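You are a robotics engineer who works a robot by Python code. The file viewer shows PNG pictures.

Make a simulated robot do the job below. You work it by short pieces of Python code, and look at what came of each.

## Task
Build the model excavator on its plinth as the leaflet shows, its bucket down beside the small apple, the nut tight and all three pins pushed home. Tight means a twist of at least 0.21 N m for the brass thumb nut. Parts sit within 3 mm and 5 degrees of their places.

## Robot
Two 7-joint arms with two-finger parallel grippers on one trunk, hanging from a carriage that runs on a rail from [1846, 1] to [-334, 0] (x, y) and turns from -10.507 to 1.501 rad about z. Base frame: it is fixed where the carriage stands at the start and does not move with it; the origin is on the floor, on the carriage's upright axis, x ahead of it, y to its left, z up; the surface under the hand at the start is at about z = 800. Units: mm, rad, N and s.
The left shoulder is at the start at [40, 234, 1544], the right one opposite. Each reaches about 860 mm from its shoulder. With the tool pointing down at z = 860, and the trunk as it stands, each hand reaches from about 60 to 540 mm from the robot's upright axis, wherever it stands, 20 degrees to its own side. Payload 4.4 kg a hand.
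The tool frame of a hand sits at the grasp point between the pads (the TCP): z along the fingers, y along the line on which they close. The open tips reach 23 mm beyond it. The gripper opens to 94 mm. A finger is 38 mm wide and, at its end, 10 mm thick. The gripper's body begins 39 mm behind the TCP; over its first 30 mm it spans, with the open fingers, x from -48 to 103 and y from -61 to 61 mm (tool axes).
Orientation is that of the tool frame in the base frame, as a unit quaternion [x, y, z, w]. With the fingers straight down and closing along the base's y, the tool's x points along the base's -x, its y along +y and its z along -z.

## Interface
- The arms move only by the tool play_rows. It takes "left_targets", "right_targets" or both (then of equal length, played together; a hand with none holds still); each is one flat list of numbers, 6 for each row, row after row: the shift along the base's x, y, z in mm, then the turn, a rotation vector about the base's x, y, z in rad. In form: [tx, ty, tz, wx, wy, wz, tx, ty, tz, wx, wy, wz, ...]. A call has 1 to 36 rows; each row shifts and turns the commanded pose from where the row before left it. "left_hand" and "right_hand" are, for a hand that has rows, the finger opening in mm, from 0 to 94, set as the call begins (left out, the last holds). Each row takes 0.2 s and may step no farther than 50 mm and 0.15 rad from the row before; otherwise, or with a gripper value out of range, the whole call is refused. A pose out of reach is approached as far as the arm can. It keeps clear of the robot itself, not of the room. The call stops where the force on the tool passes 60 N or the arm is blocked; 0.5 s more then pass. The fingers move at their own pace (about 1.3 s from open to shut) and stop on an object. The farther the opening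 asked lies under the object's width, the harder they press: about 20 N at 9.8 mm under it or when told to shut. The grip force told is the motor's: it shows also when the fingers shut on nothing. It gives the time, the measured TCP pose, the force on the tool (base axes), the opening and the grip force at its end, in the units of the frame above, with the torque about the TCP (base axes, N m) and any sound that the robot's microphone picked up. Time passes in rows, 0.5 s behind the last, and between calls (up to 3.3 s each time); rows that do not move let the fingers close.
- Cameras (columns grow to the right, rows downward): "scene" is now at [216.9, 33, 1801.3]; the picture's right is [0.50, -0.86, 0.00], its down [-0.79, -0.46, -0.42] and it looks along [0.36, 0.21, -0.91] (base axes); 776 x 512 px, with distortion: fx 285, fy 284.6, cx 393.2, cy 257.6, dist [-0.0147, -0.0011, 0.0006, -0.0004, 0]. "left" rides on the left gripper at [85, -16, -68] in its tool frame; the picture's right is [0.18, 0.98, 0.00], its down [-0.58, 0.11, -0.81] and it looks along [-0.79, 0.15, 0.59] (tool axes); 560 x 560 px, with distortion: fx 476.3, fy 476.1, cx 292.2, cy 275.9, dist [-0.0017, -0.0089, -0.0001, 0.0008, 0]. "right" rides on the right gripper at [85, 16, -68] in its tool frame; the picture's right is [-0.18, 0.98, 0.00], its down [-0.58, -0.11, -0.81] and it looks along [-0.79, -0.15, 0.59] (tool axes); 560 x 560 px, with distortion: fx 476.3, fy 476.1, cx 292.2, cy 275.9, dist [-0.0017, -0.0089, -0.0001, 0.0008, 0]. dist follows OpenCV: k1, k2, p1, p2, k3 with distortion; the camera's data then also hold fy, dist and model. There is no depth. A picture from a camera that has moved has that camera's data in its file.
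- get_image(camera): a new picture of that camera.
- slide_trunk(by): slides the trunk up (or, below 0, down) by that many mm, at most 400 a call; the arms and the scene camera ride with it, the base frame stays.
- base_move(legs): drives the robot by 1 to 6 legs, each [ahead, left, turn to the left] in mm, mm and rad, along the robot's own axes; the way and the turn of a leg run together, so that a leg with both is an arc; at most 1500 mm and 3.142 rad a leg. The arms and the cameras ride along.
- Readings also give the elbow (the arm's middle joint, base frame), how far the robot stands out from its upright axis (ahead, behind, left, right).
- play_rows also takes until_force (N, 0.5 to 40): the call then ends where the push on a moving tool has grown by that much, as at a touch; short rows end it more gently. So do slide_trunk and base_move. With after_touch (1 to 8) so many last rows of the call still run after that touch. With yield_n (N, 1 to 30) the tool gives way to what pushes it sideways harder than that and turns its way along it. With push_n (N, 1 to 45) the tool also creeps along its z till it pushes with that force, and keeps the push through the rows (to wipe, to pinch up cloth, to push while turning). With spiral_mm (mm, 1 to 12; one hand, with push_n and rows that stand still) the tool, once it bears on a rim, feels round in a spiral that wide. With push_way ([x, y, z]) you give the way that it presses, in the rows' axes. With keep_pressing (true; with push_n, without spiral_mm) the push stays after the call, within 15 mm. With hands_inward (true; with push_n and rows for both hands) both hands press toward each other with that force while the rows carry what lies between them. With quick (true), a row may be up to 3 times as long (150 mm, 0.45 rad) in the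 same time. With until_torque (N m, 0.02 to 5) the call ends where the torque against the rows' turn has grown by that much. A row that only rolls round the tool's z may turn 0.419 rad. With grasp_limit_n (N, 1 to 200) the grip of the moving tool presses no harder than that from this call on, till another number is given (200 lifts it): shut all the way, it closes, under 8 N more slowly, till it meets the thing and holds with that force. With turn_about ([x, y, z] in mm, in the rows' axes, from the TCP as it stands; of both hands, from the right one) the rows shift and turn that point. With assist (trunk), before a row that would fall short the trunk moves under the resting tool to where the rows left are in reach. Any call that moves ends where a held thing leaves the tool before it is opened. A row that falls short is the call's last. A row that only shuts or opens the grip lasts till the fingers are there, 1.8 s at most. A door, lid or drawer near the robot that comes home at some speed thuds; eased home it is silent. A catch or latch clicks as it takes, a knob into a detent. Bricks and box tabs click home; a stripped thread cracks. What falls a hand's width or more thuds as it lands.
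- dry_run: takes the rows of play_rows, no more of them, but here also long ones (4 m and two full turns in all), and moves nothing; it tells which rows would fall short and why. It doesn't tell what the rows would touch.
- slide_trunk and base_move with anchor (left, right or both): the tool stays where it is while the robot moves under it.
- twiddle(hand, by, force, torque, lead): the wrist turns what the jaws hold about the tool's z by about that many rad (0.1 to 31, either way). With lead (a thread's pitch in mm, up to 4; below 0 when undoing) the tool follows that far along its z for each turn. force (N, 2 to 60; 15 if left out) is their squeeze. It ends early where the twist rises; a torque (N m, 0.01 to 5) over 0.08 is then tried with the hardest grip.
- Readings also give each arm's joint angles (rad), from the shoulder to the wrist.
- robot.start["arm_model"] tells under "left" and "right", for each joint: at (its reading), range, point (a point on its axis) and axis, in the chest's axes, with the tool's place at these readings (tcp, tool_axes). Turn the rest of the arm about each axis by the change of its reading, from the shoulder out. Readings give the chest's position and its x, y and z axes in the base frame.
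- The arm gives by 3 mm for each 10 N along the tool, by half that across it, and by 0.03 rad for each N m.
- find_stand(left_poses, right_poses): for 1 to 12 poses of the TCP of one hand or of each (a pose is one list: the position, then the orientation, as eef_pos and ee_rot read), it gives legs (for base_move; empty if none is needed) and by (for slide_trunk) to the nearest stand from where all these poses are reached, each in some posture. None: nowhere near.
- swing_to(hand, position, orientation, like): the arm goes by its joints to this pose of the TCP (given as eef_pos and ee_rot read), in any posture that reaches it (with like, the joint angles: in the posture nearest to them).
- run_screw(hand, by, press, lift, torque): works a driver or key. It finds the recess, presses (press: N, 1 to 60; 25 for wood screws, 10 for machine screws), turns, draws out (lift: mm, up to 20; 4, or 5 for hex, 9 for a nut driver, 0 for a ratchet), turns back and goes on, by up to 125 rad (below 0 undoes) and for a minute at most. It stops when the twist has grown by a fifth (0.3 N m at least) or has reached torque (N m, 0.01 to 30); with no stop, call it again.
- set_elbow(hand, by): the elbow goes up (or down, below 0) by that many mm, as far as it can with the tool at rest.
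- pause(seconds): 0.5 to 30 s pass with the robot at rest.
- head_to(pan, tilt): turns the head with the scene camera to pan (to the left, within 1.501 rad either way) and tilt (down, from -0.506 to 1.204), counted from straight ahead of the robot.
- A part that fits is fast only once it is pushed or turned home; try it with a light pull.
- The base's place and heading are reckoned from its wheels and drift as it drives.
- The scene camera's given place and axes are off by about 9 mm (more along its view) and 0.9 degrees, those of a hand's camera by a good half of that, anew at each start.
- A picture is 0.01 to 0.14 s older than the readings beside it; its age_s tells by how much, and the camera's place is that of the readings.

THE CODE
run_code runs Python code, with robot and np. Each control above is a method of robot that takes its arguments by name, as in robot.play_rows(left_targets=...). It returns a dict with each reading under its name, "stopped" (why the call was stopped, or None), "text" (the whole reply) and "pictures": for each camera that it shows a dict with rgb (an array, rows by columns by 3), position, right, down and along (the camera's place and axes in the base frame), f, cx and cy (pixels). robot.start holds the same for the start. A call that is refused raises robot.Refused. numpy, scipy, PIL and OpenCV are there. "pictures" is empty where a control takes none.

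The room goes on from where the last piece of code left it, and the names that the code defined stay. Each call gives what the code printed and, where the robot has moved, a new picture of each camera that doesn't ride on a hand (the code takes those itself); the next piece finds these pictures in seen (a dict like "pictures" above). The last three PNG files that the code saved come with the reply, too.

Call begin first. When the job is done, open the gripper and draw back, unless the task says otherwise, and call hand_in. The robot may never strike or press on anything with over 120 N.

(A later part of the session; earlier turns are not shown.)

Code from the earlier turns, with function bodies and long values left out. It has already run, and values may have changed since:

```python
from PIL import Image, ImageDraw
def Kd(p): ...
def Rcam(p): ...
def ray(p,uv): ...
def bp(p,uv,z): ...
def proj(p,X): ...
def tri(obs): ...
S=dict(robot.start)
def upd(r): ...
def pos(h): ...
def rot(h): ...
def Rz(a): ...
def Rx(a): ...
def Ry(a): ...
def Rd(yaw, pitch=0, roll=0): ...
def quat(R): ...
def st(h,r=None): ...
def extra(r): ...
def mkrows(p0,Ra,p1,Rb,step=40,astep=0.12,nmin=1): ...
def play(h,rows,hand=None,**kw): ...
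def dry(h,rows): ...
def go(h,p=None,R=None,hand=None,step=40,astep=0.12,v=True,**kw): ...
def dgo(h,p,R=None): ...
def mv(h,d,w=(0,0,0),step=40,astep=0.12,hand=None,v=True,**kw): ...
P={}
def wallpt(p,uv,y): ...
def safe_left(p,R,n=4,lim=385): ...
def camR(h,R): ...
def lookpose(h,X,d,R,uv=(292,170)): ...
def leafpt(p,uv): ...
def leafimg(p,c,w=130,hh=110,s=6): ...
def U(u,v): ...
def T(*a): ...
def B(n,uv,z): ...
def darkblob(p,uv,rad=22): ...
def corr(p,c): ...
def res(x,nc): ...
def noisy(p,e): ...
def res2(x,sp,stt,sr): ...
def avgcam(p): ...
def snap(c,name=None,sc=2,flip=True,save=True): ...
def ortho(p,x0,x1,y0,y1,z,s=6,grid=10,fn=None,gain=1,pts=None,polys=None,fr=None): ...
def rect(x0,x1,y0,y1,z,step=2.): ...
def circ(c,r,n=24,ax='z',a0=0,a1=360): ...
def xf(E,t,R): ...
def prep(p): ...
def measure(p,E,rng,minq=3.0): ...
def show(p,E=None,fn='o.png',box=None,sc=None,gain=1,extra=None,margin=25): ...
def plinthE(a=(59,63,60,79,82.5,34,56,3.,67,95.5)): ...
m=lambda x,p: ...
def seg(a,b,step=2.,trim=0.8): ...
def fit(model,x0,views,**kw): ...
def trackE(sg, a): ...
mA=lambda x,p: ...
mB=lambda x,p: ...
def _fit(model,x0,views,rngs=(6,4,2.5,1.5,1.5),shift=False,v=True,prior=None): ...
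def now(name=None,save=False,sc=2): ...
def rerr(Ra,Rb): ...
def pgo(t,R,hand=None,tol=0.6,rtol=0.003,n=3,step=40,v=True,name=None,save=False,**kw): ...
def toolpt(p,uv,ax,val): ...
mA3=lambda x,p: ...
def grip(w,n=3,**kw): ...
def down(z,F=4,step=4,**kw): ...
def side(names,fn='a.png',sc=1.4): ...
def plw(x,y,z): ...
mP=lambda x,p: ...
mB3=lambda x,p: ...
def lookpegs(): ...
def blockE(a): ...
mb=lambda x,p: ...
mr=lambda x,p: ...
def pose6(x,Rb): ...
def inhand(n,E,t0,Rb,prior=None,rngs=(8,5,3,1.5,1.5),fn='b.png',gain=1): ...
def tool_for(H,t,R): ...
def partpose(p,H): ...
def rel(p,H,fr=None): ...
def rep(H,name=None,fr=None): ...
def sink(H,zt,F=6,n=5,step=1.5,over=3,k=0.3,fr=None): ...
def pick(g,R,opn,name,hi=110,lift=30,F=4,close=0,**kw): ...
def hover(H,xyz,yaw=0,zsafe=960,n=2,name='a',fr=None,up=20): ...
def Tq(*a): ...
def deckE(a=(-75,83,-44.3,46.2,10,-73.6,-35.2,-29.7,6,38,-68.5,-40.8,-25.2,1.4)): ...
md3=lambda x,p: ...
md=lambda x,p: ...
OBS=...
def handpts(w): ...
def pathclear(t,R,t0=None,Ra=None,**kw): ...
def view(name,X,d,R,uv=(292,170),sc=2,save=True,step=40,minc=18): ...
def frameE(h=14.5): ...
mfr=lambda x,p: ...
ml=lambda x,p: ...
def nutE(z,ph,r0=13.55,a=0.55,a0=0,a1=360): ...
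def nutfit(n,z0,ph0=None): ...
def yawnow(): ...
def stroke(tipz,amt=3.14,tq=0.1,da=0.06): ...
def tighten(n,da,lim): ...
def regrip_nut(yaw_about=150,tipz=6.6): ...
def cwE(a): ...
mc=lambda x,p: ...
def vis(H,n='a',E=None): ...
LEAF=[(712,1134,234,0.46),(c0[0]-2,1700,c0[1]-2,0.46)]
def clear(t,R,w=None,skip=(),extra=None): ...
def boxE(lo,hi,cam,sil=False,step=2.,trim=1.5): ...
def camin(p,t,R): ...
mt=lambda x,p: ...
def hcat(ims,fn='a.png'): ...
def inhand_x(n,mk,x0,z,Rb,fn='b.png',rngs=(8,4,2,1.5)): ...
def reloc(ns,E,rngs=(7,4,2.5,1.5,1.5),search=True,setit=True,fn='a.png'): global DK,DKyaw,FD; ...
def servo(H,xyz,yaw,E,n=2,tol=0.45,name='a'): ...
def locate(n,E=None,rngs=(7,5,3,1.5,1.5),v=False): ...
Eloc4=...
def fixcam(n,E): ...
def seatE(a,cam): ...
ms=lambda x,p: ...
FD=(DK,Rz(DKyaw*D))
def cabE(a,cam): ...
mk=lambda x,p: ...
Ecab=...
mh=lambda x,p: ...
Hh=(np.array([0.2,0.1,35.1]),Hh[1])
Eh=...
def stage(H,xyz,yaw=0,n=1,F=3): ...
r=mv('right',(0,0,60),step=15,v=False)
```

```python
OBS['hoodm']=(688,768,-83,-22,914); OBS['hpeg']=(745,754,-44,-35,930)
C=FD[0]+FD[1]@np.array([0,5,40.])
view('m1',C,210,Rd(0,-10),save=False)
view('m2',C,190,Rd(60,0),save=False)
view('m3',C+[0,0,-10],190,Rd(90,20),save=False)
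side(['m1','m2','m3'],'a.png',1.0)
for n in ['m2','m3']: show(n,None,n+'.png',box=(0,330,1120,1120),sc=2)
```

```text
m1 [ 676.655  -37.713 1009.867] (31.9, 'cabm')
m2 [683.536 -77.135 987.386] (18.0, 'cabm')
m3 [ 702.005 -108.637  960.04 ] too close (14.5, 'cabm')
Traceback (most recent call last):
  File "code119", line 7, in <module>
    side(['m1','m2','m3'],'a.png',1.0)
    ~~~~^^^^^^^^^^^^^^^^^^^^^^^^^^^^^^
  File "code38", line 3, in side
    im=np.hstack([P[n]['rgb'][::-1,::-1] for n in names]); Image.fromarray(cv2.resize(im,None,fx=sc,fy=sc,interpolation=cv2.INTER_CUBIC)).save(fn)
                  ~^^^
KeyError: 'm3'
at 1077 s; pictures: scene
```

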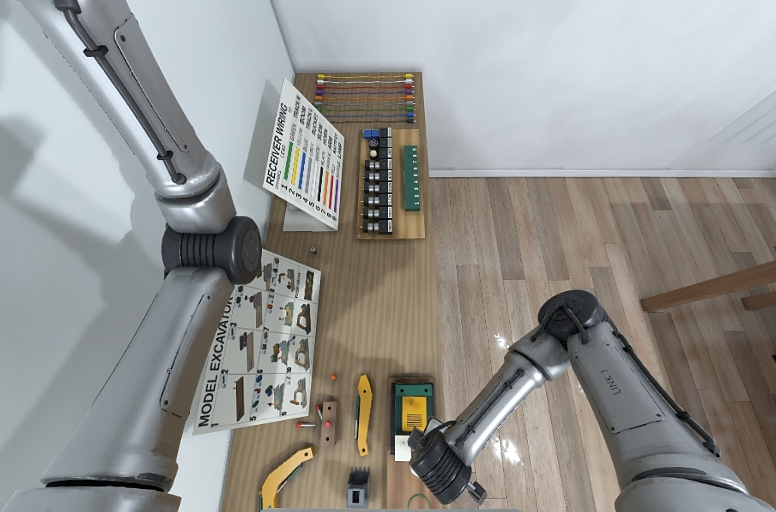

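```python
view('m3',C+[0,0,-10],215,Rd(90,20),save=False)
for n in ['m1','m2','m3']: show(n,None,n+'.png',box=(0,330,1120,1120),sc=2)
```

```text
m3 [ 698.945 -130.284  972.167] too close (17.0, 'cabm')
Traceback (most recent call last):
  File "code120", line 3, in <module>
    for n in ['m1','m2','m3']: show(n,None,n+'.png',box=(0,330,1120,1120),sc=2)
                               ~~~~^^^^^^^^^^^^^^^^^^^^^^^^^^^^^^^^^^^^^^^^^^^^
  File "code30", line 61, in show
    if isinstance(p,str): p=P[p]
                            ~^^^
KeyError: 'm3'
at 1077 s; pictures: m1.png, m2.png
```

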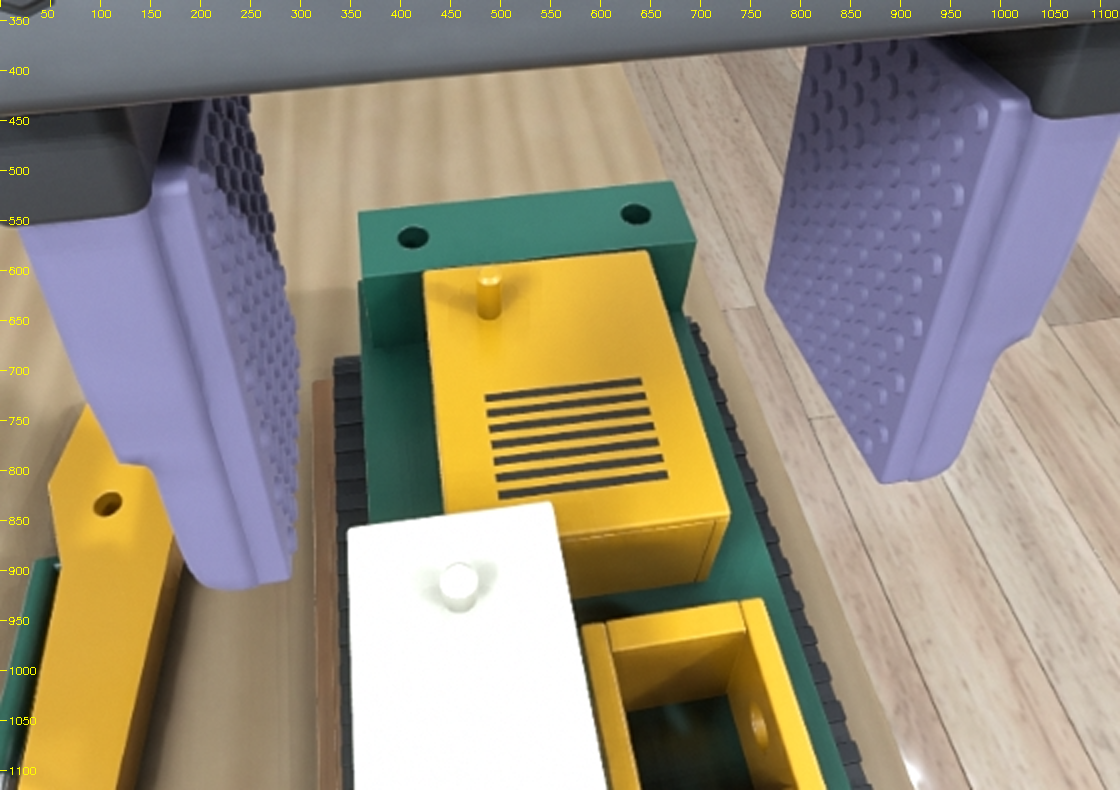

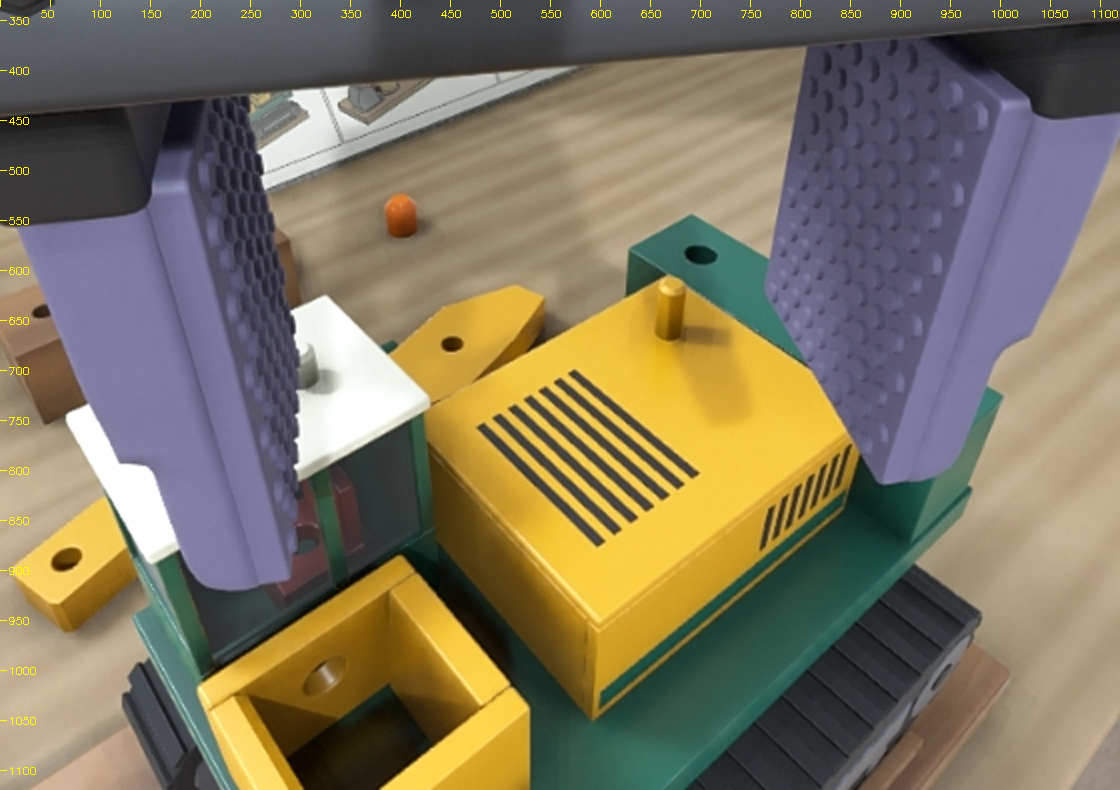

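```python
mv('right',(0,-10,20),v=False)
view('m3',C+[-15,0,-10],215,Rd(90,20),save=False)
view('m4',C+[-10,0,-10],200,Rd(90,35),save=False)
for n in ['m3','m4']:
    if n in P: show(n,None,n+'.png',box=(0,330,1120,1120),sc=2)
print(Eh.shape,Ecab.shape,Eloc4.shape, Eh[:,:3].min(0),Eh[:,:3].max(0),Eloc4[:,:3].min(0),Eloc4[:,:3].max(0),Ecab[:,:3].min(0),Ecab[:,:3].max(0))
```

```text
m3 [ 681.679 -132.691  974.239] (34.7, 'cabm')
m4 [ 690.554 -129.709  945.399] (20.3, 'deck')
(261, 6) (130, 6) (310, 6) [-73.9 -44.7  10. ] [39.2 46.8 38.2] [-75.  -44.7  10. ] [54.2 46.8 38.2] [-75.  -43.9  10. ] [-35.   46.8  38.2]
at 1082 s; pictures: scene, m3.png, m4.png
```

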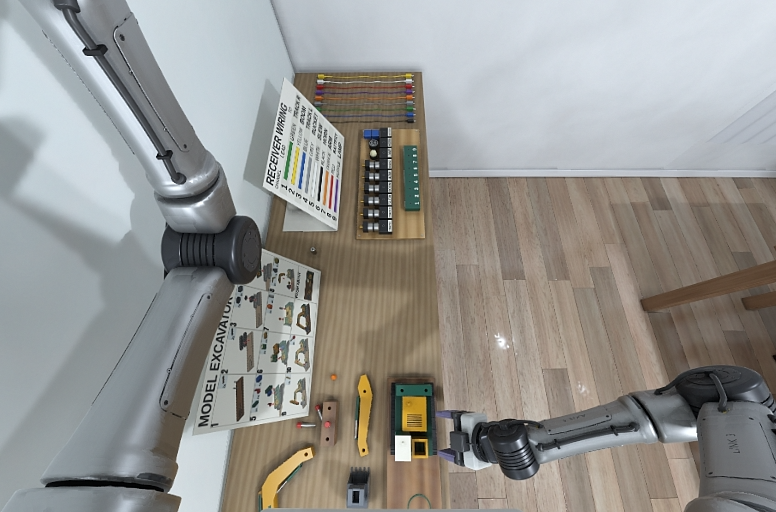

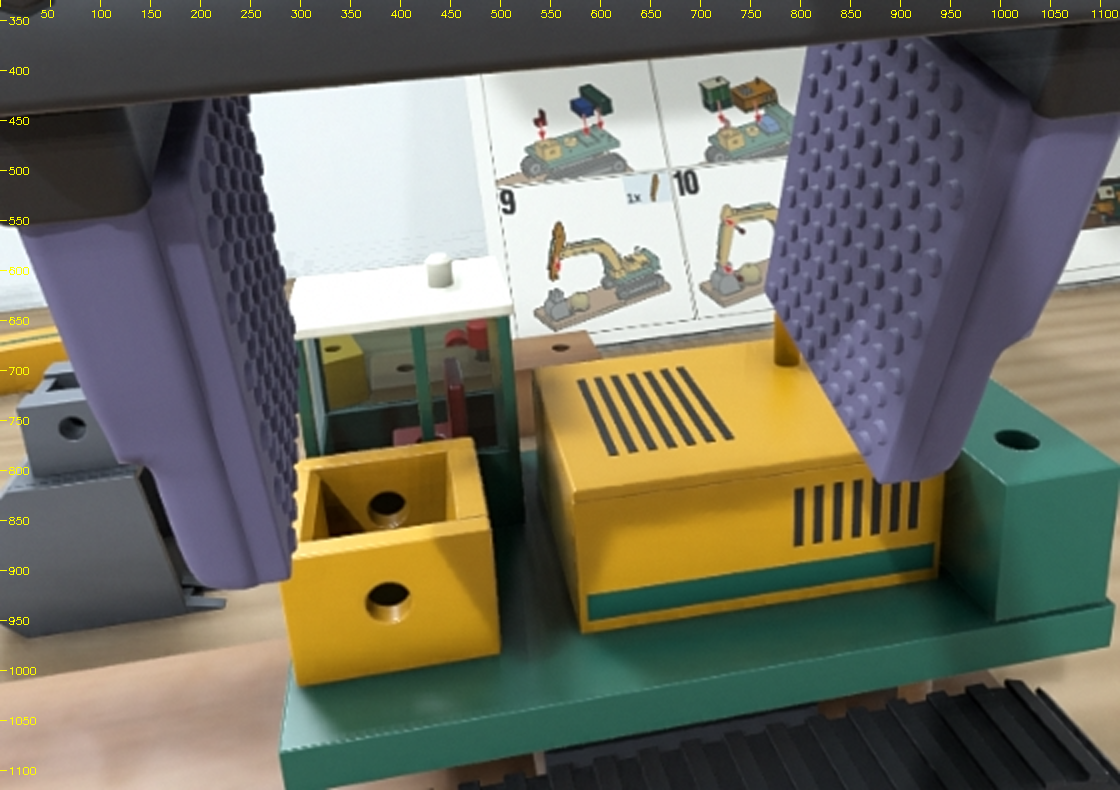

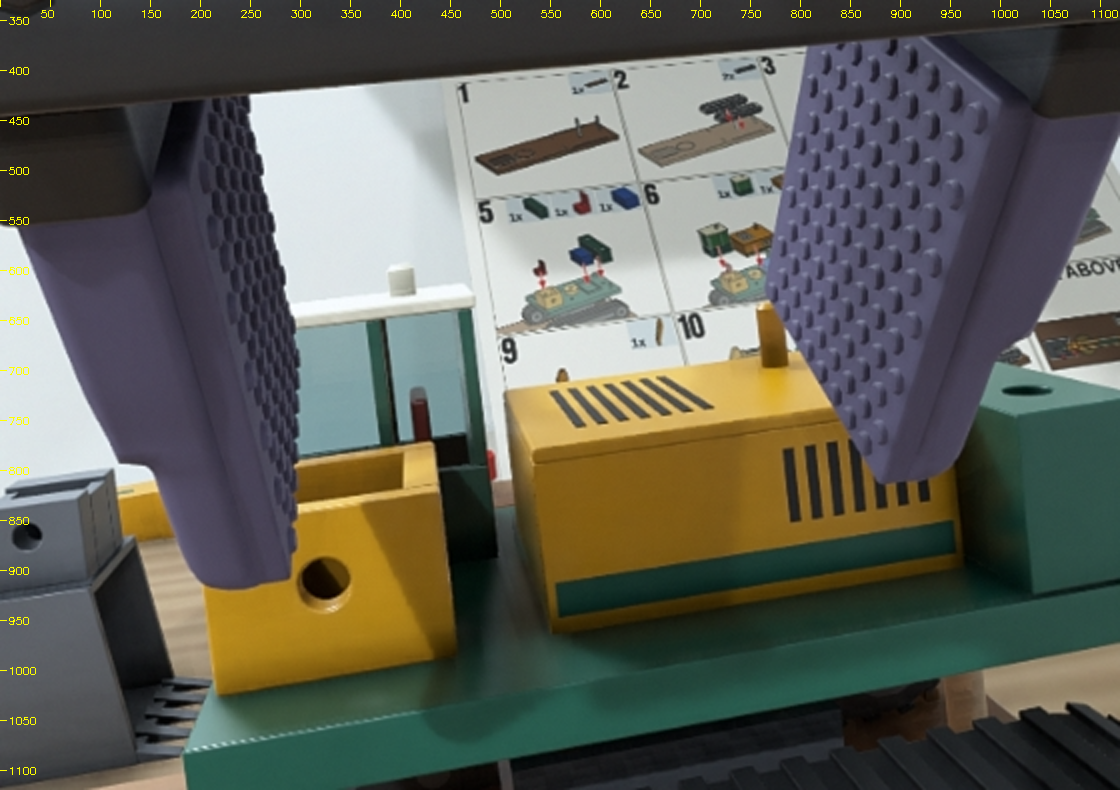

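```python
def dk(X): return (FD[1].T@(np.array(X)-FD[0])).round(2)
print('cab peg',dk(T('m1',(458,580),'m3',(439,258),'m4',(401,267))))
print('hood peg',dk(T('m1',(488,574),'m2',(671,585))))
print('hood c -x-y',dk(T('m1',(729,813),'m2',(597,921),'m3',(574,793),'m4',(533,750))))
print('hood bottom -x-y',dk(T('m2',(594,1018),'m3',(584,961),'m4',(553,932))))
print('hood bottom +x-y',dk(T('m3',(938,906),'m4',(962,866))))
print('socket bottom +x-y',dk(T('m3',(500,981),'m4',(456,956))))
print('socket hole',dk(T('m3',(388,931),'m4',(325,884))))
print('roof +x-y',dk(T('m1',(553,832),'m2',(429,701),'m3',(512,622),'m4',(473,589))))
def cylE(c,r,z0,z1,cam,top=True,n=16):
    d=np.array(cam[:2])-np.array(c[:2]); L=np.linalg.norm(d); a=np.arctan2(d[1],d[0]); b=np.arccos(min(1,r/L))
    out=[seg((c[0]+r*np.cos(a+s*b),c[1]+r*np.sin(a+s*b),z0),(c[0]+r*np.cos(a+s*b),c[1]+r*np.sin(a+s*b),z1),0.7,0.3) for s in(-1,1)]
    return np.vstack(out)
def topE(x,p):
    cam=camin(p,*FD)
    hx0,hx1,hy0,hy1,hz=x[:5]
    E=[boxE((hx0,hy0,10),(hx1,hy1,hz),cam,sil=True)]
    return xf(np.vstack(E),*FD)
E=np.vstack([rect(-19.4,56.6,-29.15,29.15,40),rect(-73.9,-35,-30.3,6.3,38.2),circ((40,13,55.8),2.5),circ((40,13,40),2.5),circ((-38.3,29,73.5),3),circ((-38.3,29,66.3),3),circ((-55,-30.3,26.4),4.5,ax='y')])
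for n in ['m1','m2','m3']: show(n,xf(E,*FD),n+'.png',box=(0,430,1120,1120),sc=3)
```

```text
[ 678.859  -25.35  1016.907] [6.5, 1.6, 3.2]
cab peg [-30.72  26.46 144.21]
[749.821 -38.809 937.439] [3.2, 3.4]
hood peg [40.44 14.04 64.74]
[691.55  -79.037 919.65 ] [7.2, 3.8, 3.0, 3.5]
hood c -x-y [-17.24 -27.04  46.95]
[691.382 -78.347 885.035] [6.3, 9.2, 5.4]
hood bottom -x-y [-17.42 -26.35  12.34]
[756.635 -95.481 893.33 ] [1.3, 1.5]
hood bottom +x-y [ 48.08 -42.52  20.63]
[673.241 -92.762 891.711] [1.8, 2.1]
socket bottom +x-y [-35.34 -41.03  19.01]
[654.902 -92.626 905.877] [2.2, 2.6]
socket hole [-53.68 -41.17  33.18]
[685.941 -40.841 943.085] [4.9, 3.1, 5.5, 5.9]
roof +x-y [-23.41  11.07  70.39]
at 1082 s; pictures: m1.png, m2.png, m3.png
```

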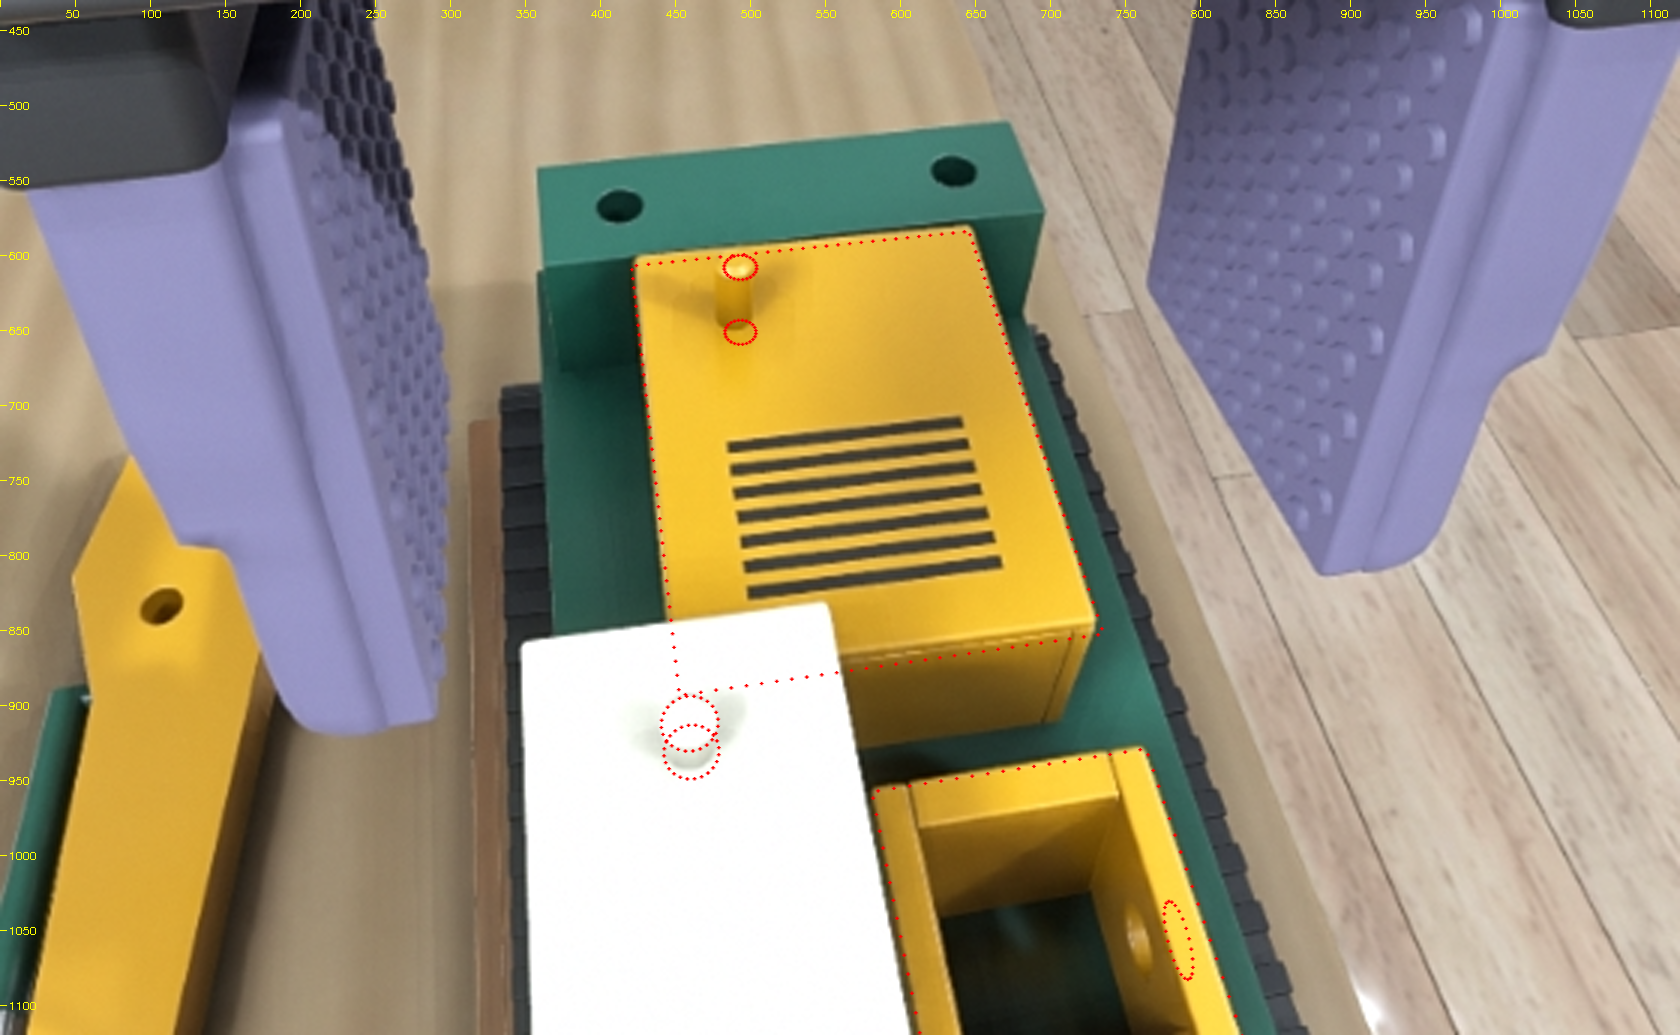

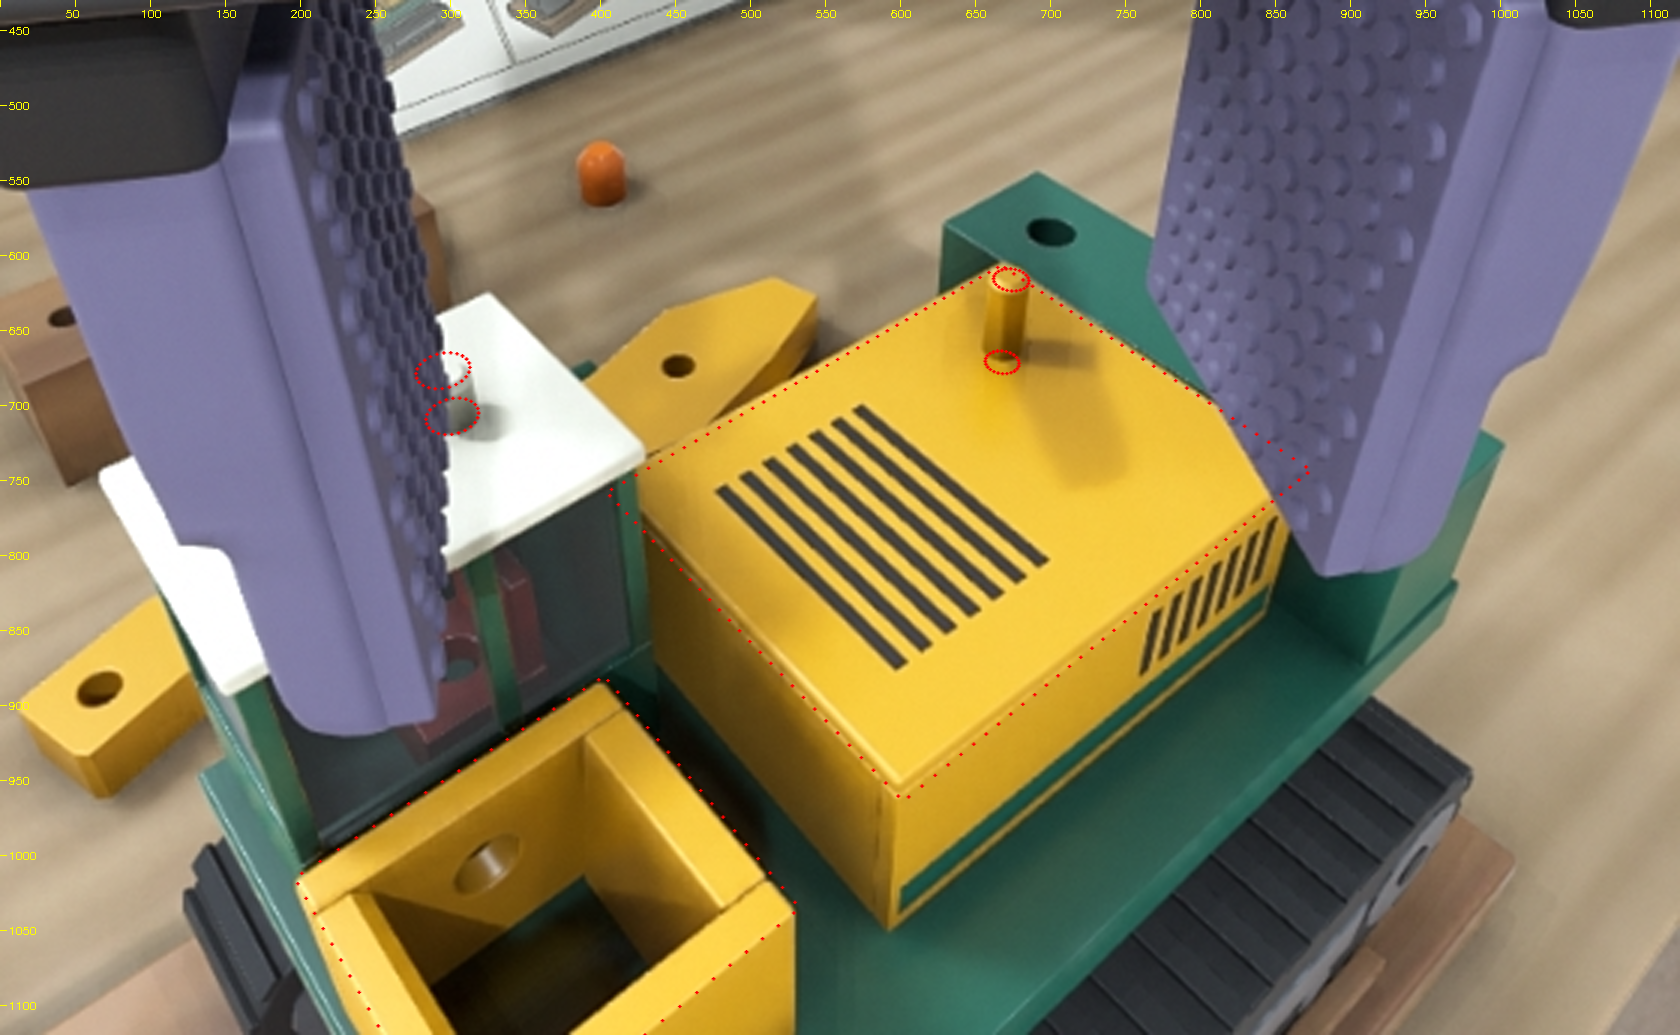

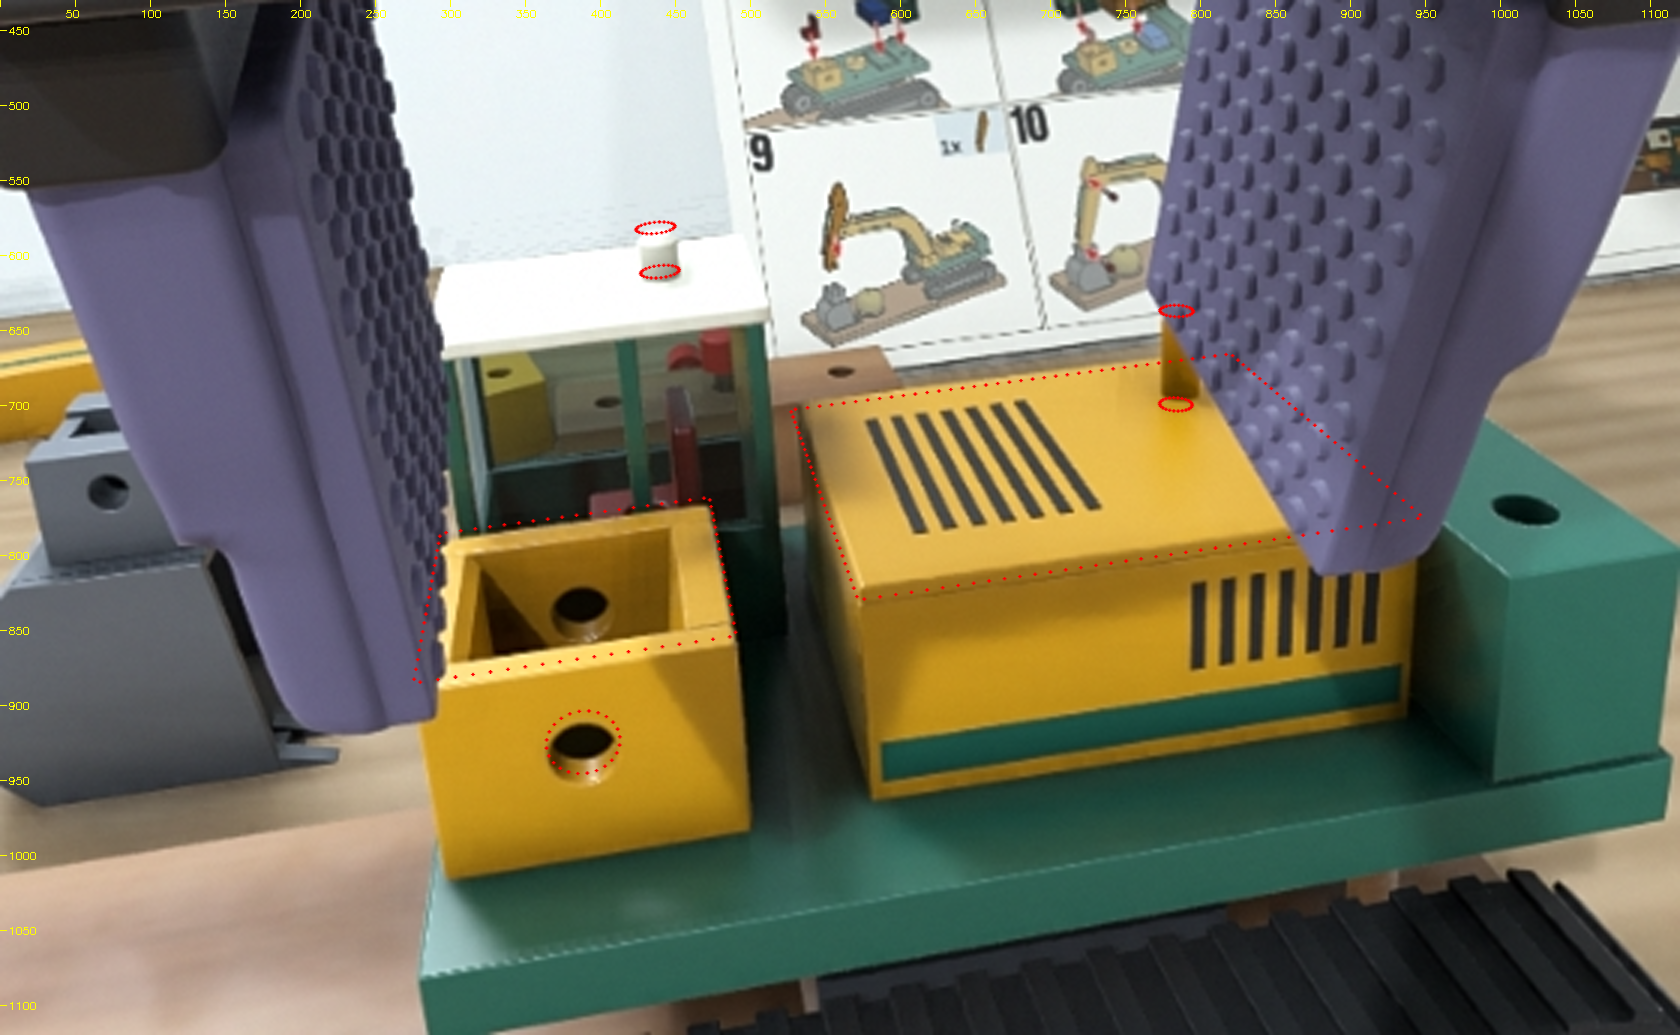

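```python
print('cab peg',dk(T('m1',(458,910),'m3',(439,588),'m4',(401,597))))
print('hood peg',dk(T('m1',(488,609),'m2',(671,615))))
print('hood c -x-y',dk(T('m1',(729,843),'m2',(597,951),'m3',(574,823),'m4',(533,780))))
print('hood bottom -x-y',dk(T('m2',(594,1048),'m3',(584,961),'m4',(553,962))))
print('socket bottom +x-y',dk(T('m3',(500,981),'m4',(456,986))))
print('socket hole',dk(T('m3',(388,931),'m4',(325,914))))
print('roof +x-y',dk(T('m1',(553,832),'m2',(429,731),'m3',(512,632),'m4',(473,619))))
print('roof +x+y',dk(T('m1',(348,858),'m2',(326,626),'m3',(497,588))))
print('roof -x-y',dk(T('m2',(152,883),'m3',(294,657))))
print('cw hole',dk(T('m1',(413,567),'m2',(701,585))),dk(T('m1',(636,544),'m3',(1017,770),'m4',(1027,720))))
```

```text
[672.004 -22.588 944.649] [1.0, 0.7, 0.1]
cab peg [-37.61  29.12  71.95]
[749.818 -38.709 927.819] [0.1, 0.1]
hood peg [40.43 14.14 55.12]
[690.283 -79.806 913.715] [1.9, 1.8, 1.4, 0.2]
hood c -x-y [-18.49 -27.83  41.01]
[690.304 -79.924 882.349] [0.2, 0.5, 0.4]
hood bottom -x-y [-18.47 -27.94   9.65]
[673.474 -80.961 881.776] [0.1, 0.2]
socket bottom +x-y [-35.28 -29.23   9.08]
[653.667 -81.139 897.318] [0.5, 0.6]
socket hole [-55.09 -29.7   24.62]
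[685.865 -41.27  938.704] [1.5, 2.2, 0.7, 1.4]
roof +x-y [-23.48  10.64  66.  ]
[687.216  -4.934 937.572] [1.9, 1.4, 0.7]
roof +x+y [-22.66  46.99  64.87]
[637.983 -38.859 937.559] [3.3, 2.1]
roof -x-y [-71.39  12.35  64.86]
[779.793 -23.287 912.591] [0.9, 1.0]
[779.712 -83.448 912.362] [0.8, 1.0, 0.2]
cw hole [70.18 30.   39.89] [ 70.98 -30.15  39.66]
at 1082 s; pictures: none, as the robot has not moved
```

```python
def mTop(x,p):
    cam=camin(p,*FD)
    cx,cy,cr,hx,hy,hr=x[:6]
    E=[cylE((cx,cy),cr,66.8,71,cam),cylE((hx,hy),hr,42.5,54,cam)]
    return xf(np.vstack(E),*FD)
r=go('right',[720,-90,1090],Rd(60,0),hand=40,v=False)
r=upd(robot.slide_trunk(by=-90)); st('right',r)
Bc=np.array([809.8,169,808])
for nm,R in (('b1',Rd(90,0)),('b2',Rd(35,0))):
    view(nm,Bc,165,R,save=False)
    if nm in P: show(nm,None,nm+'.png',box=(0,330,1120,1120),sc=2)
```

```text
right t 1084.5 pos [ 707.4 -108.4  940.9] yaw 72.3 z [ 0.039  0.249 -0.968] F [-0.3, 1.1, 0.7] T [0.0, -0.01, 0.0] w 40.8 gf 0.0 stop None
    j [0.651, 0.709, -1.995, 2.512, 0.222, -1.412, 0.672] elb [803.6, -456.9, 1107.6] out [637.0, 94.0, 306.0, 533.0] base [595.6, -1.8, -0.009] chest z 1355.3
b1 [805.608 147.124 864.076] too close (0.0, 'deck')
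b2 [789.476 159.886 864.076] too close (0.0, 'deck')
at 1084 s; pictures: scene, b1.png, b2.png
```

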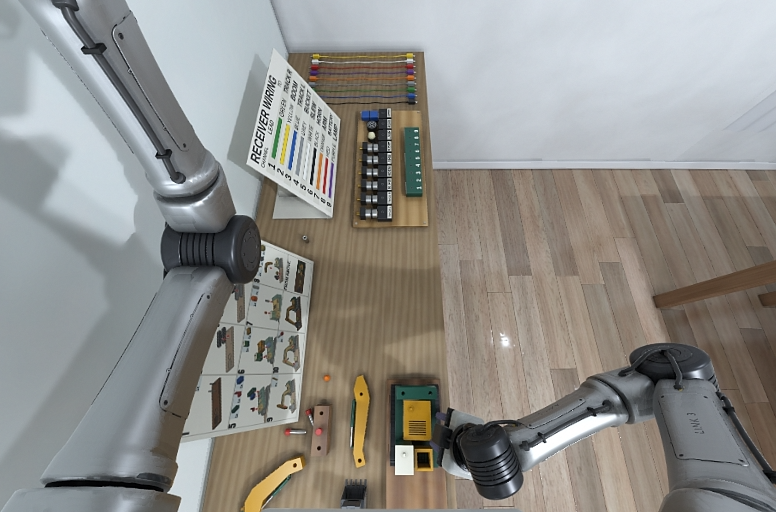

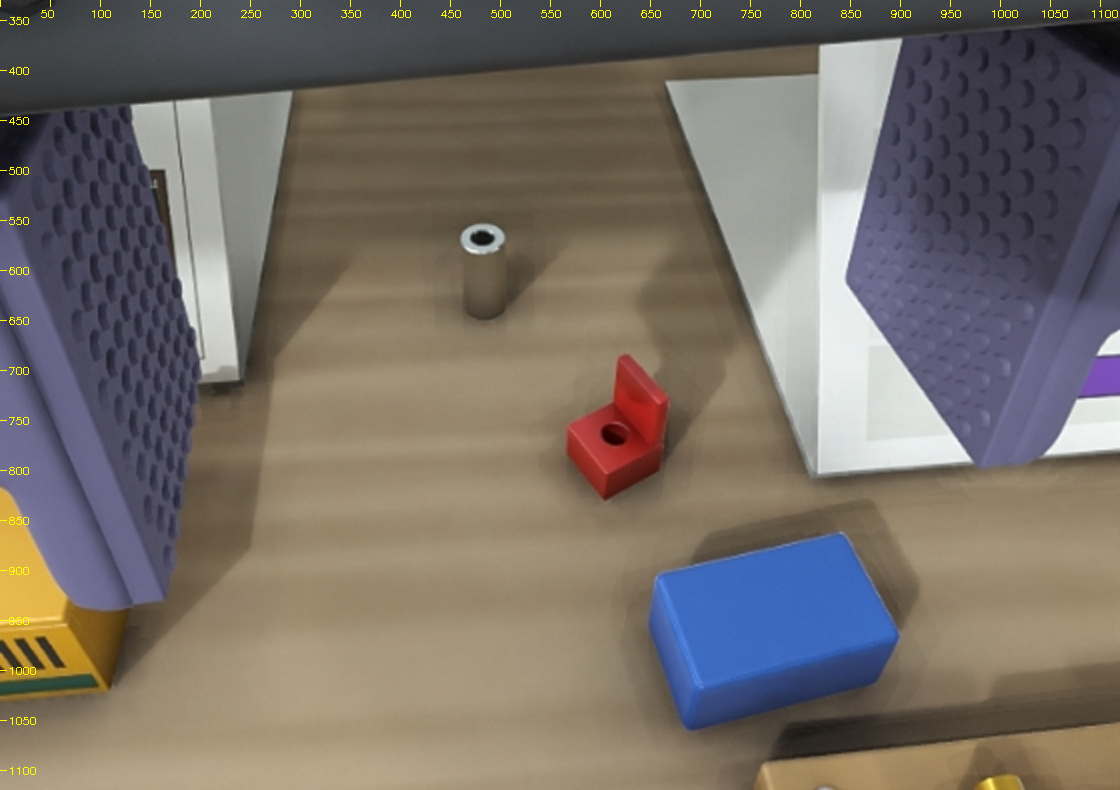

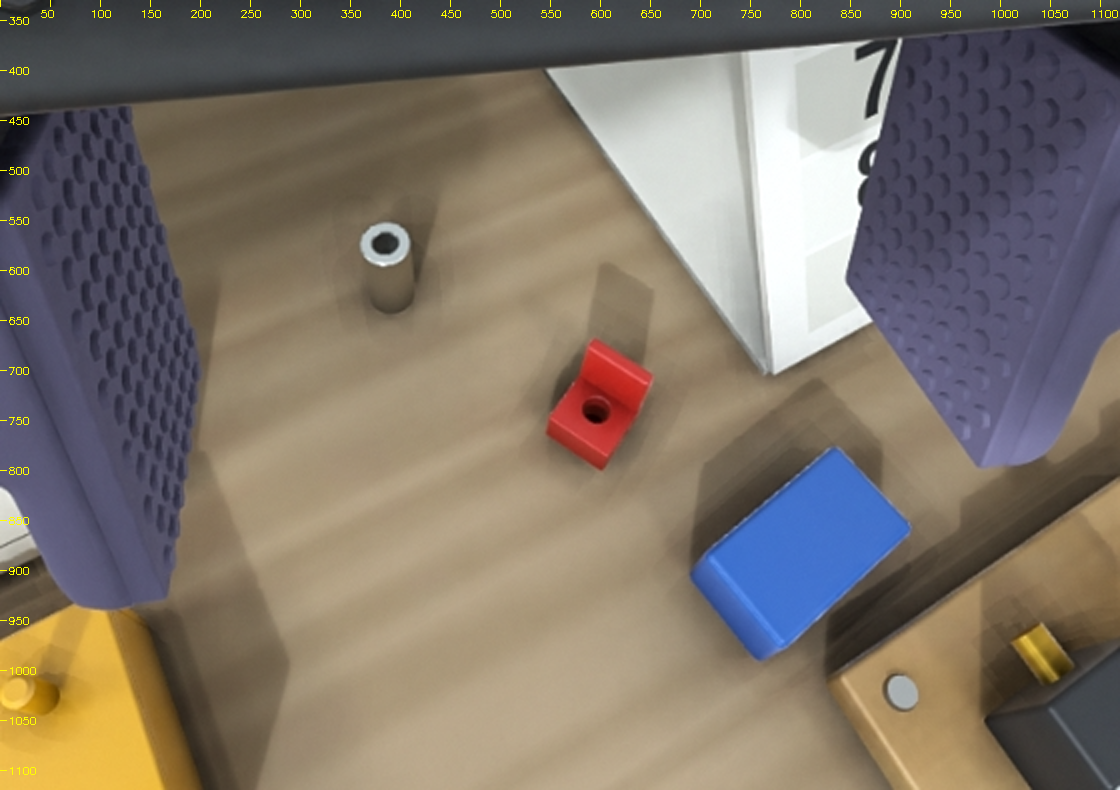

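```python
def sgo(t,R,hand=None,minc=12,step=30,astep=0.1,skip=(),extra_=None,force=False,**kw):
    """checked straight move: clearance + reach, and reports a shortfall"""
    t=np.array(t,float)
    c=pathclear(t,R,skip=skip,extra=extra_,w=max(S['right_grip_width'],hand or 0))
    c0=clear(pos('right'),rot('right'),skip=skip,extra=extra_)
    if c[0]<min(minc,c0[0]-0.5) and not force: raise RuntimeError('too close %s'%(c,))
    txt=dry('right',mkrows(pos('right'),rot('right'),t,R,45,0.14)[:36])
    if 'every row' not in txt: raise RuntimeError(txt)
    r=go('right',t,R,hand=hand,step=step,astep=astep,v=False,**kw)
    if r['stopped']: raise RuntimeError('stopped: %s'%r['stopped'])
    e=np.linalg.norm(pos('right')-t); a=np.linalg.norm(rerr(rot('right'),R))
    if e>4 or a>0.04: raise RuntimeError('fell short %.1f %.3f'%(e,a))
    return r
def trunk(by,minc=25,**kw):
    c=pathclear(pos('right')+[0,0,by],rot('right'),**kw)
    if by<0 and c[0]<minc: raise RuntimeError('trunk too close %s'%(c,))
    r=upd(robot.slide_trunk(by=by)); st('right',r); return r
def sview(name,X,d,R,uv=(292,170),hand=None,minc=15,**kw):
    P.pop(name,None); t=lookpose('right',X,d,R,uv); sgo(t,R,hand=hand,minc=minc,**kw); p=now(name); print(name,p['tp'].round(1),clear(p['tp'],p['tR'])); return p
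def pic(n,box=(0,330,1120,1120),sc=2,E=None,gain=1,fn=None): show(n,E,fn or n+'.png',box=box,sc=sc,gain=gain)
print(clear(pos('right'),rot('right')))
for t in ([740,-100,990],[780,-100,990],[800,-60,990]):
    print(t,dry('right',mkrows(pos('right'),rot('right'),np.array(t,float),rot('right'),45,.14))[:200],pathclear(t,rot('right')))
```

```text
(2.8, 'deck')
[740, -100, 990] right hand would fall short: row 1, 2 (row 1: joint 4 at its end (1 is at the shoulder); short by 28.0 mm and 0.0 rad; the last pose is in reach with the trunk moved by 50.0 mm; with assist the robot  (9.9, 'deck')
[780, -100, 990] right hand would fall short: row 1, 2 (row 1: joint 4 at its end (1 is at the shoulder); short by 40.0 mm and 0.0 rad; the last pose is in reach with the trunk moved by 50.0 mm; with assist the robot  (7.3, 'deck')
[800, -60, 990] every row is in reach (6.3, 'deck')
at 1084 s; pictures: scene
```

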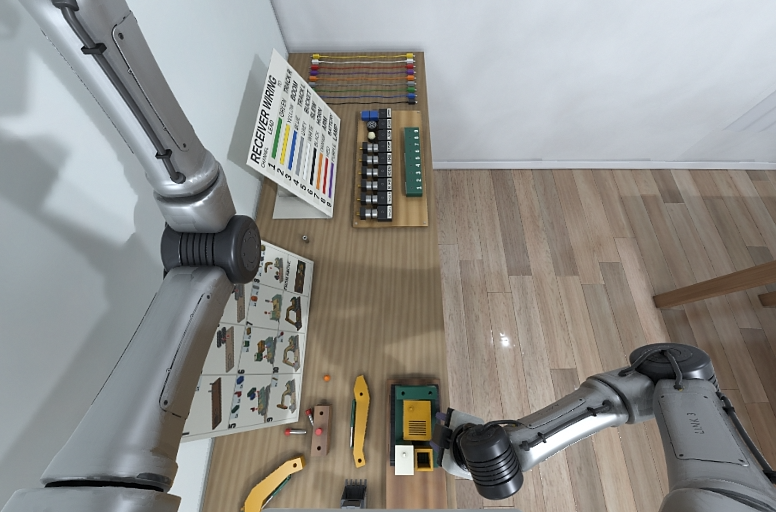

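```python
trunk(90)
sgo([800,40,1020],Rd(80,0))
trunk(-90)
sview('be1',Bc,165,Rd(90,0)); pic('be1')
sview('be2',Bc,185,Rd(35,0)); pic('be2')
```

```text
right t 1086.1 pos [ 707.5 -105.  1030.7] yaw 72.3 z [ 0.038  0.248 -0.968] F [-0.6, 0.2, 0.2] T [0.0, 0.0, -0.04] w 40.8 gf 0.1 stop None
    j [0.649, 0.707, -1.991, 2.512, 0.223, -1.414, 0.67] elb [801.3, -456.5, 1195.6] out [637.0, 94.0, 306.0, 533.0] base [595.5, -1.8, -0.009] chest z 1444.9
right t 1089.4 pos [799.7  39.6 929.1] yaw 79.9 z [ 0.004  0.001 -1.   ] F [-0.2, -0.1, -0.1] T [0.0, 0.01, -0.03] w 40.8 gf 0.1 stop None
    j [0.794, 0.18, -1.794, 2.066, 0.731, -1.653, 0.538] elb [893.0, -271.9, 1087.5] out [637.0, 94.0, 305.0, 343.0] base [595.6, -1.8, -0.009] chest z 1355.0
Traceback (most recent call last):
  File "code126", line 5, in <module>
    sview('be1',Bc,165,Rd(90,0)); pic('be1')
    ~~~~~^^^^^^^^^^^^^^^^^^^^^^^
  File "code125", line 20, in sview
    P.pop(name,None); t=lookpose('right',X,d,R,uv); sgo(t,R,hand=hand,minc=minc,**kw); p=now(name); print(name,p['tp'].round(1),clear(p['tp'],p['tR'])); return p
                                                    ~~~^^^^^^^^^^^^^^^^^^^^^^^^^^^^^^
  File "code125", line 7, in sgo
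    if c[0]<min(minc,c0[0]-0.5) and not force: raise RuntimeError('too close %s'%(c,))
                                               ^^^^^^^^^^^^^^^^^^^^^^^^^^^^^^^^^^^^^^^
RuntimeError: too close (13.1, 'deck')
at 1089 s; pictures: scene
```

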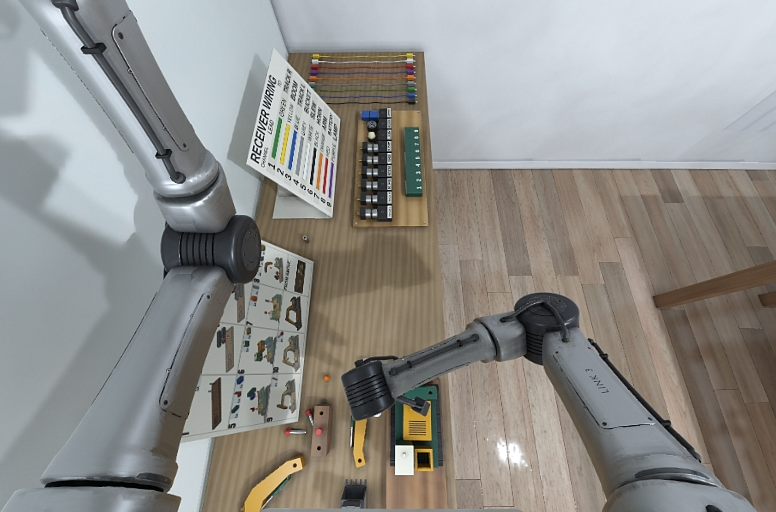

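```python
sgo([805,140,930],Rd(90,0))
sview('be1',Bc,165,Rd(90,0)); pic('be1')
sview('be2',Bc,185,Rd(45,0)); pic('be2')
```

```text
be1 [804.1 145.7 865.6] (20.1, 'beacon')
Traceback (most recent call last):
  File "code127", line 4, in <module>
    sview('be2',Bc,185,Rd(45,0)); pic('be2')
    ~~~~~^^^^^^^^^^^^^^^^^^^^^^^
  File "code125", line 20, in sview
    P.pop(name,None); t=lookpose('right',X,d,R,uv); sgo(t,R,hand=hand,minc=minc,**kw); p=now(name); print(name,p['tp'].round(1),clear(p['tp'],p['tR'])); return p
                                                    ~~~^^^^^^^^^^^^^^^^^^^^^^^^^^^^^^
  File "code125", line 7, in sgo
    if c[0]<min(minc,c0[0]-0.5) and not force: raise RuntimeError('too close %s'%(c,))
                                               ^^^^^^^^^^^^^^^^^^^^^^^^^^^^^^^^^^^^^^^
RuntimeError: too close (0.0, 'pinblock')
at 1092 s; pictures: scene, be1.png
```

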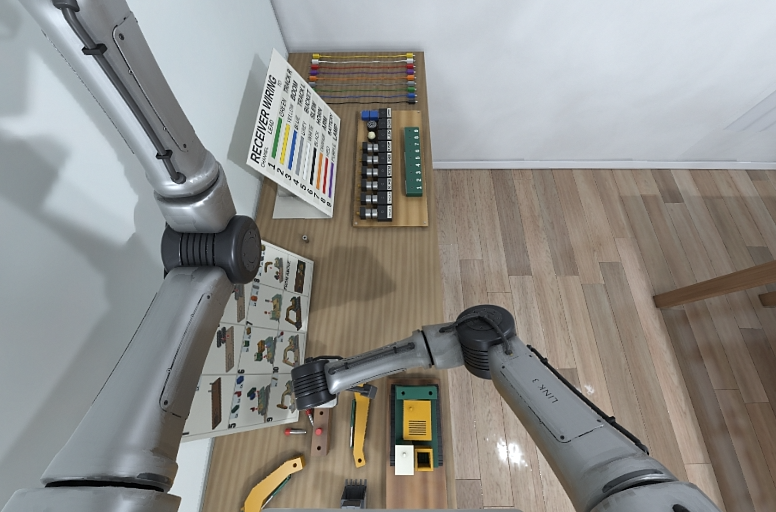

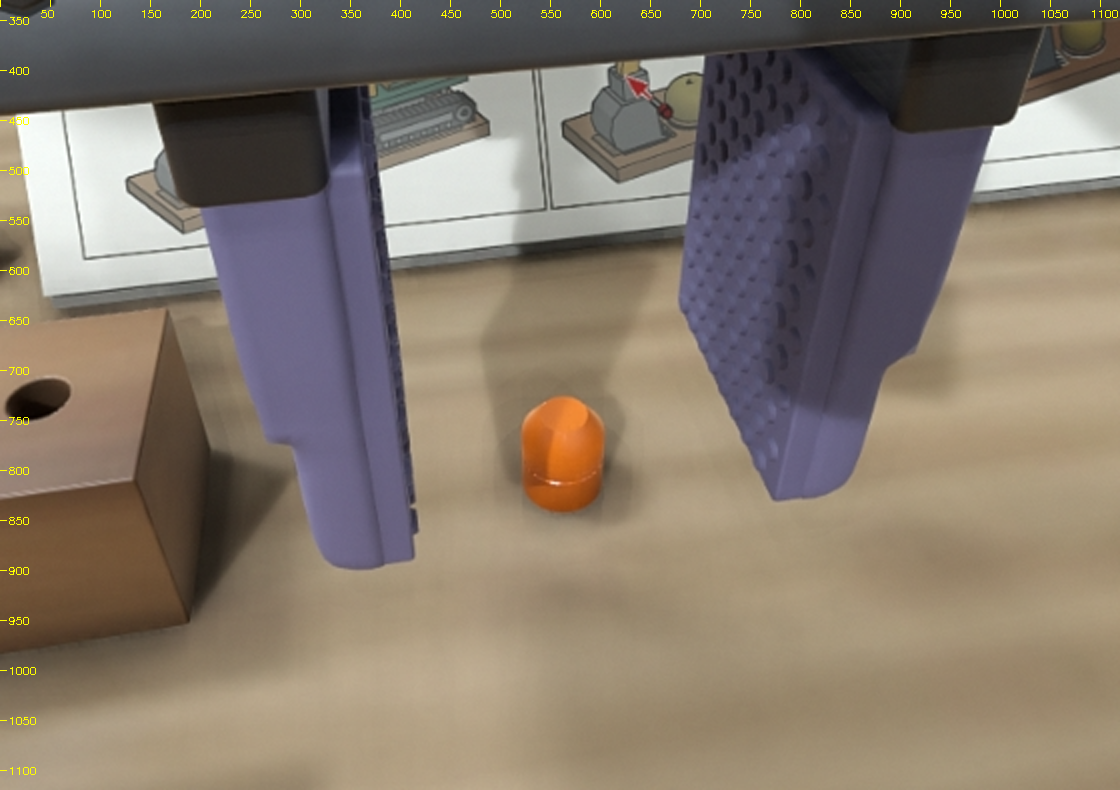

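```python
sview('be2',Bc,175,Rd(130,0)); 
def beaE(x,p):
    c=x[:2]; r=x[2]
    d=p['position'][:2]-c; a=np.degrees(np.arctan2(d[1],d[0]))
    return np.vstack([cylE(c,r,801.5,810,p['position']),circ((c[0],c[1],x[3]),r-0.1,14,a0=a-70,a1=a+70)])
x=fit(beaE,[809.8,169,6.5,800.6],['be1','be2'],rngs=(8,5,3,1.5,1.5))
hcat if 0 else None
a=show('be1',beaE(x,P['be1']),None,sc=8,margin=30); b=show('be2',beaE(x,P['be2']),None,sc=8,margin=30)
h=min(a.shape[0],b.shape[0]); Image.fromarray(np.hstack([a[:h],b[:h]])).save('a.png')
```

```text
be2 [824.1 143.2 872.7] (30.5, 'stick')
fit [809.107 168.533   6.716 800.859] n 74 inl 0.84 med 0.19
at 1094 s; pictures: scene, a.png
```

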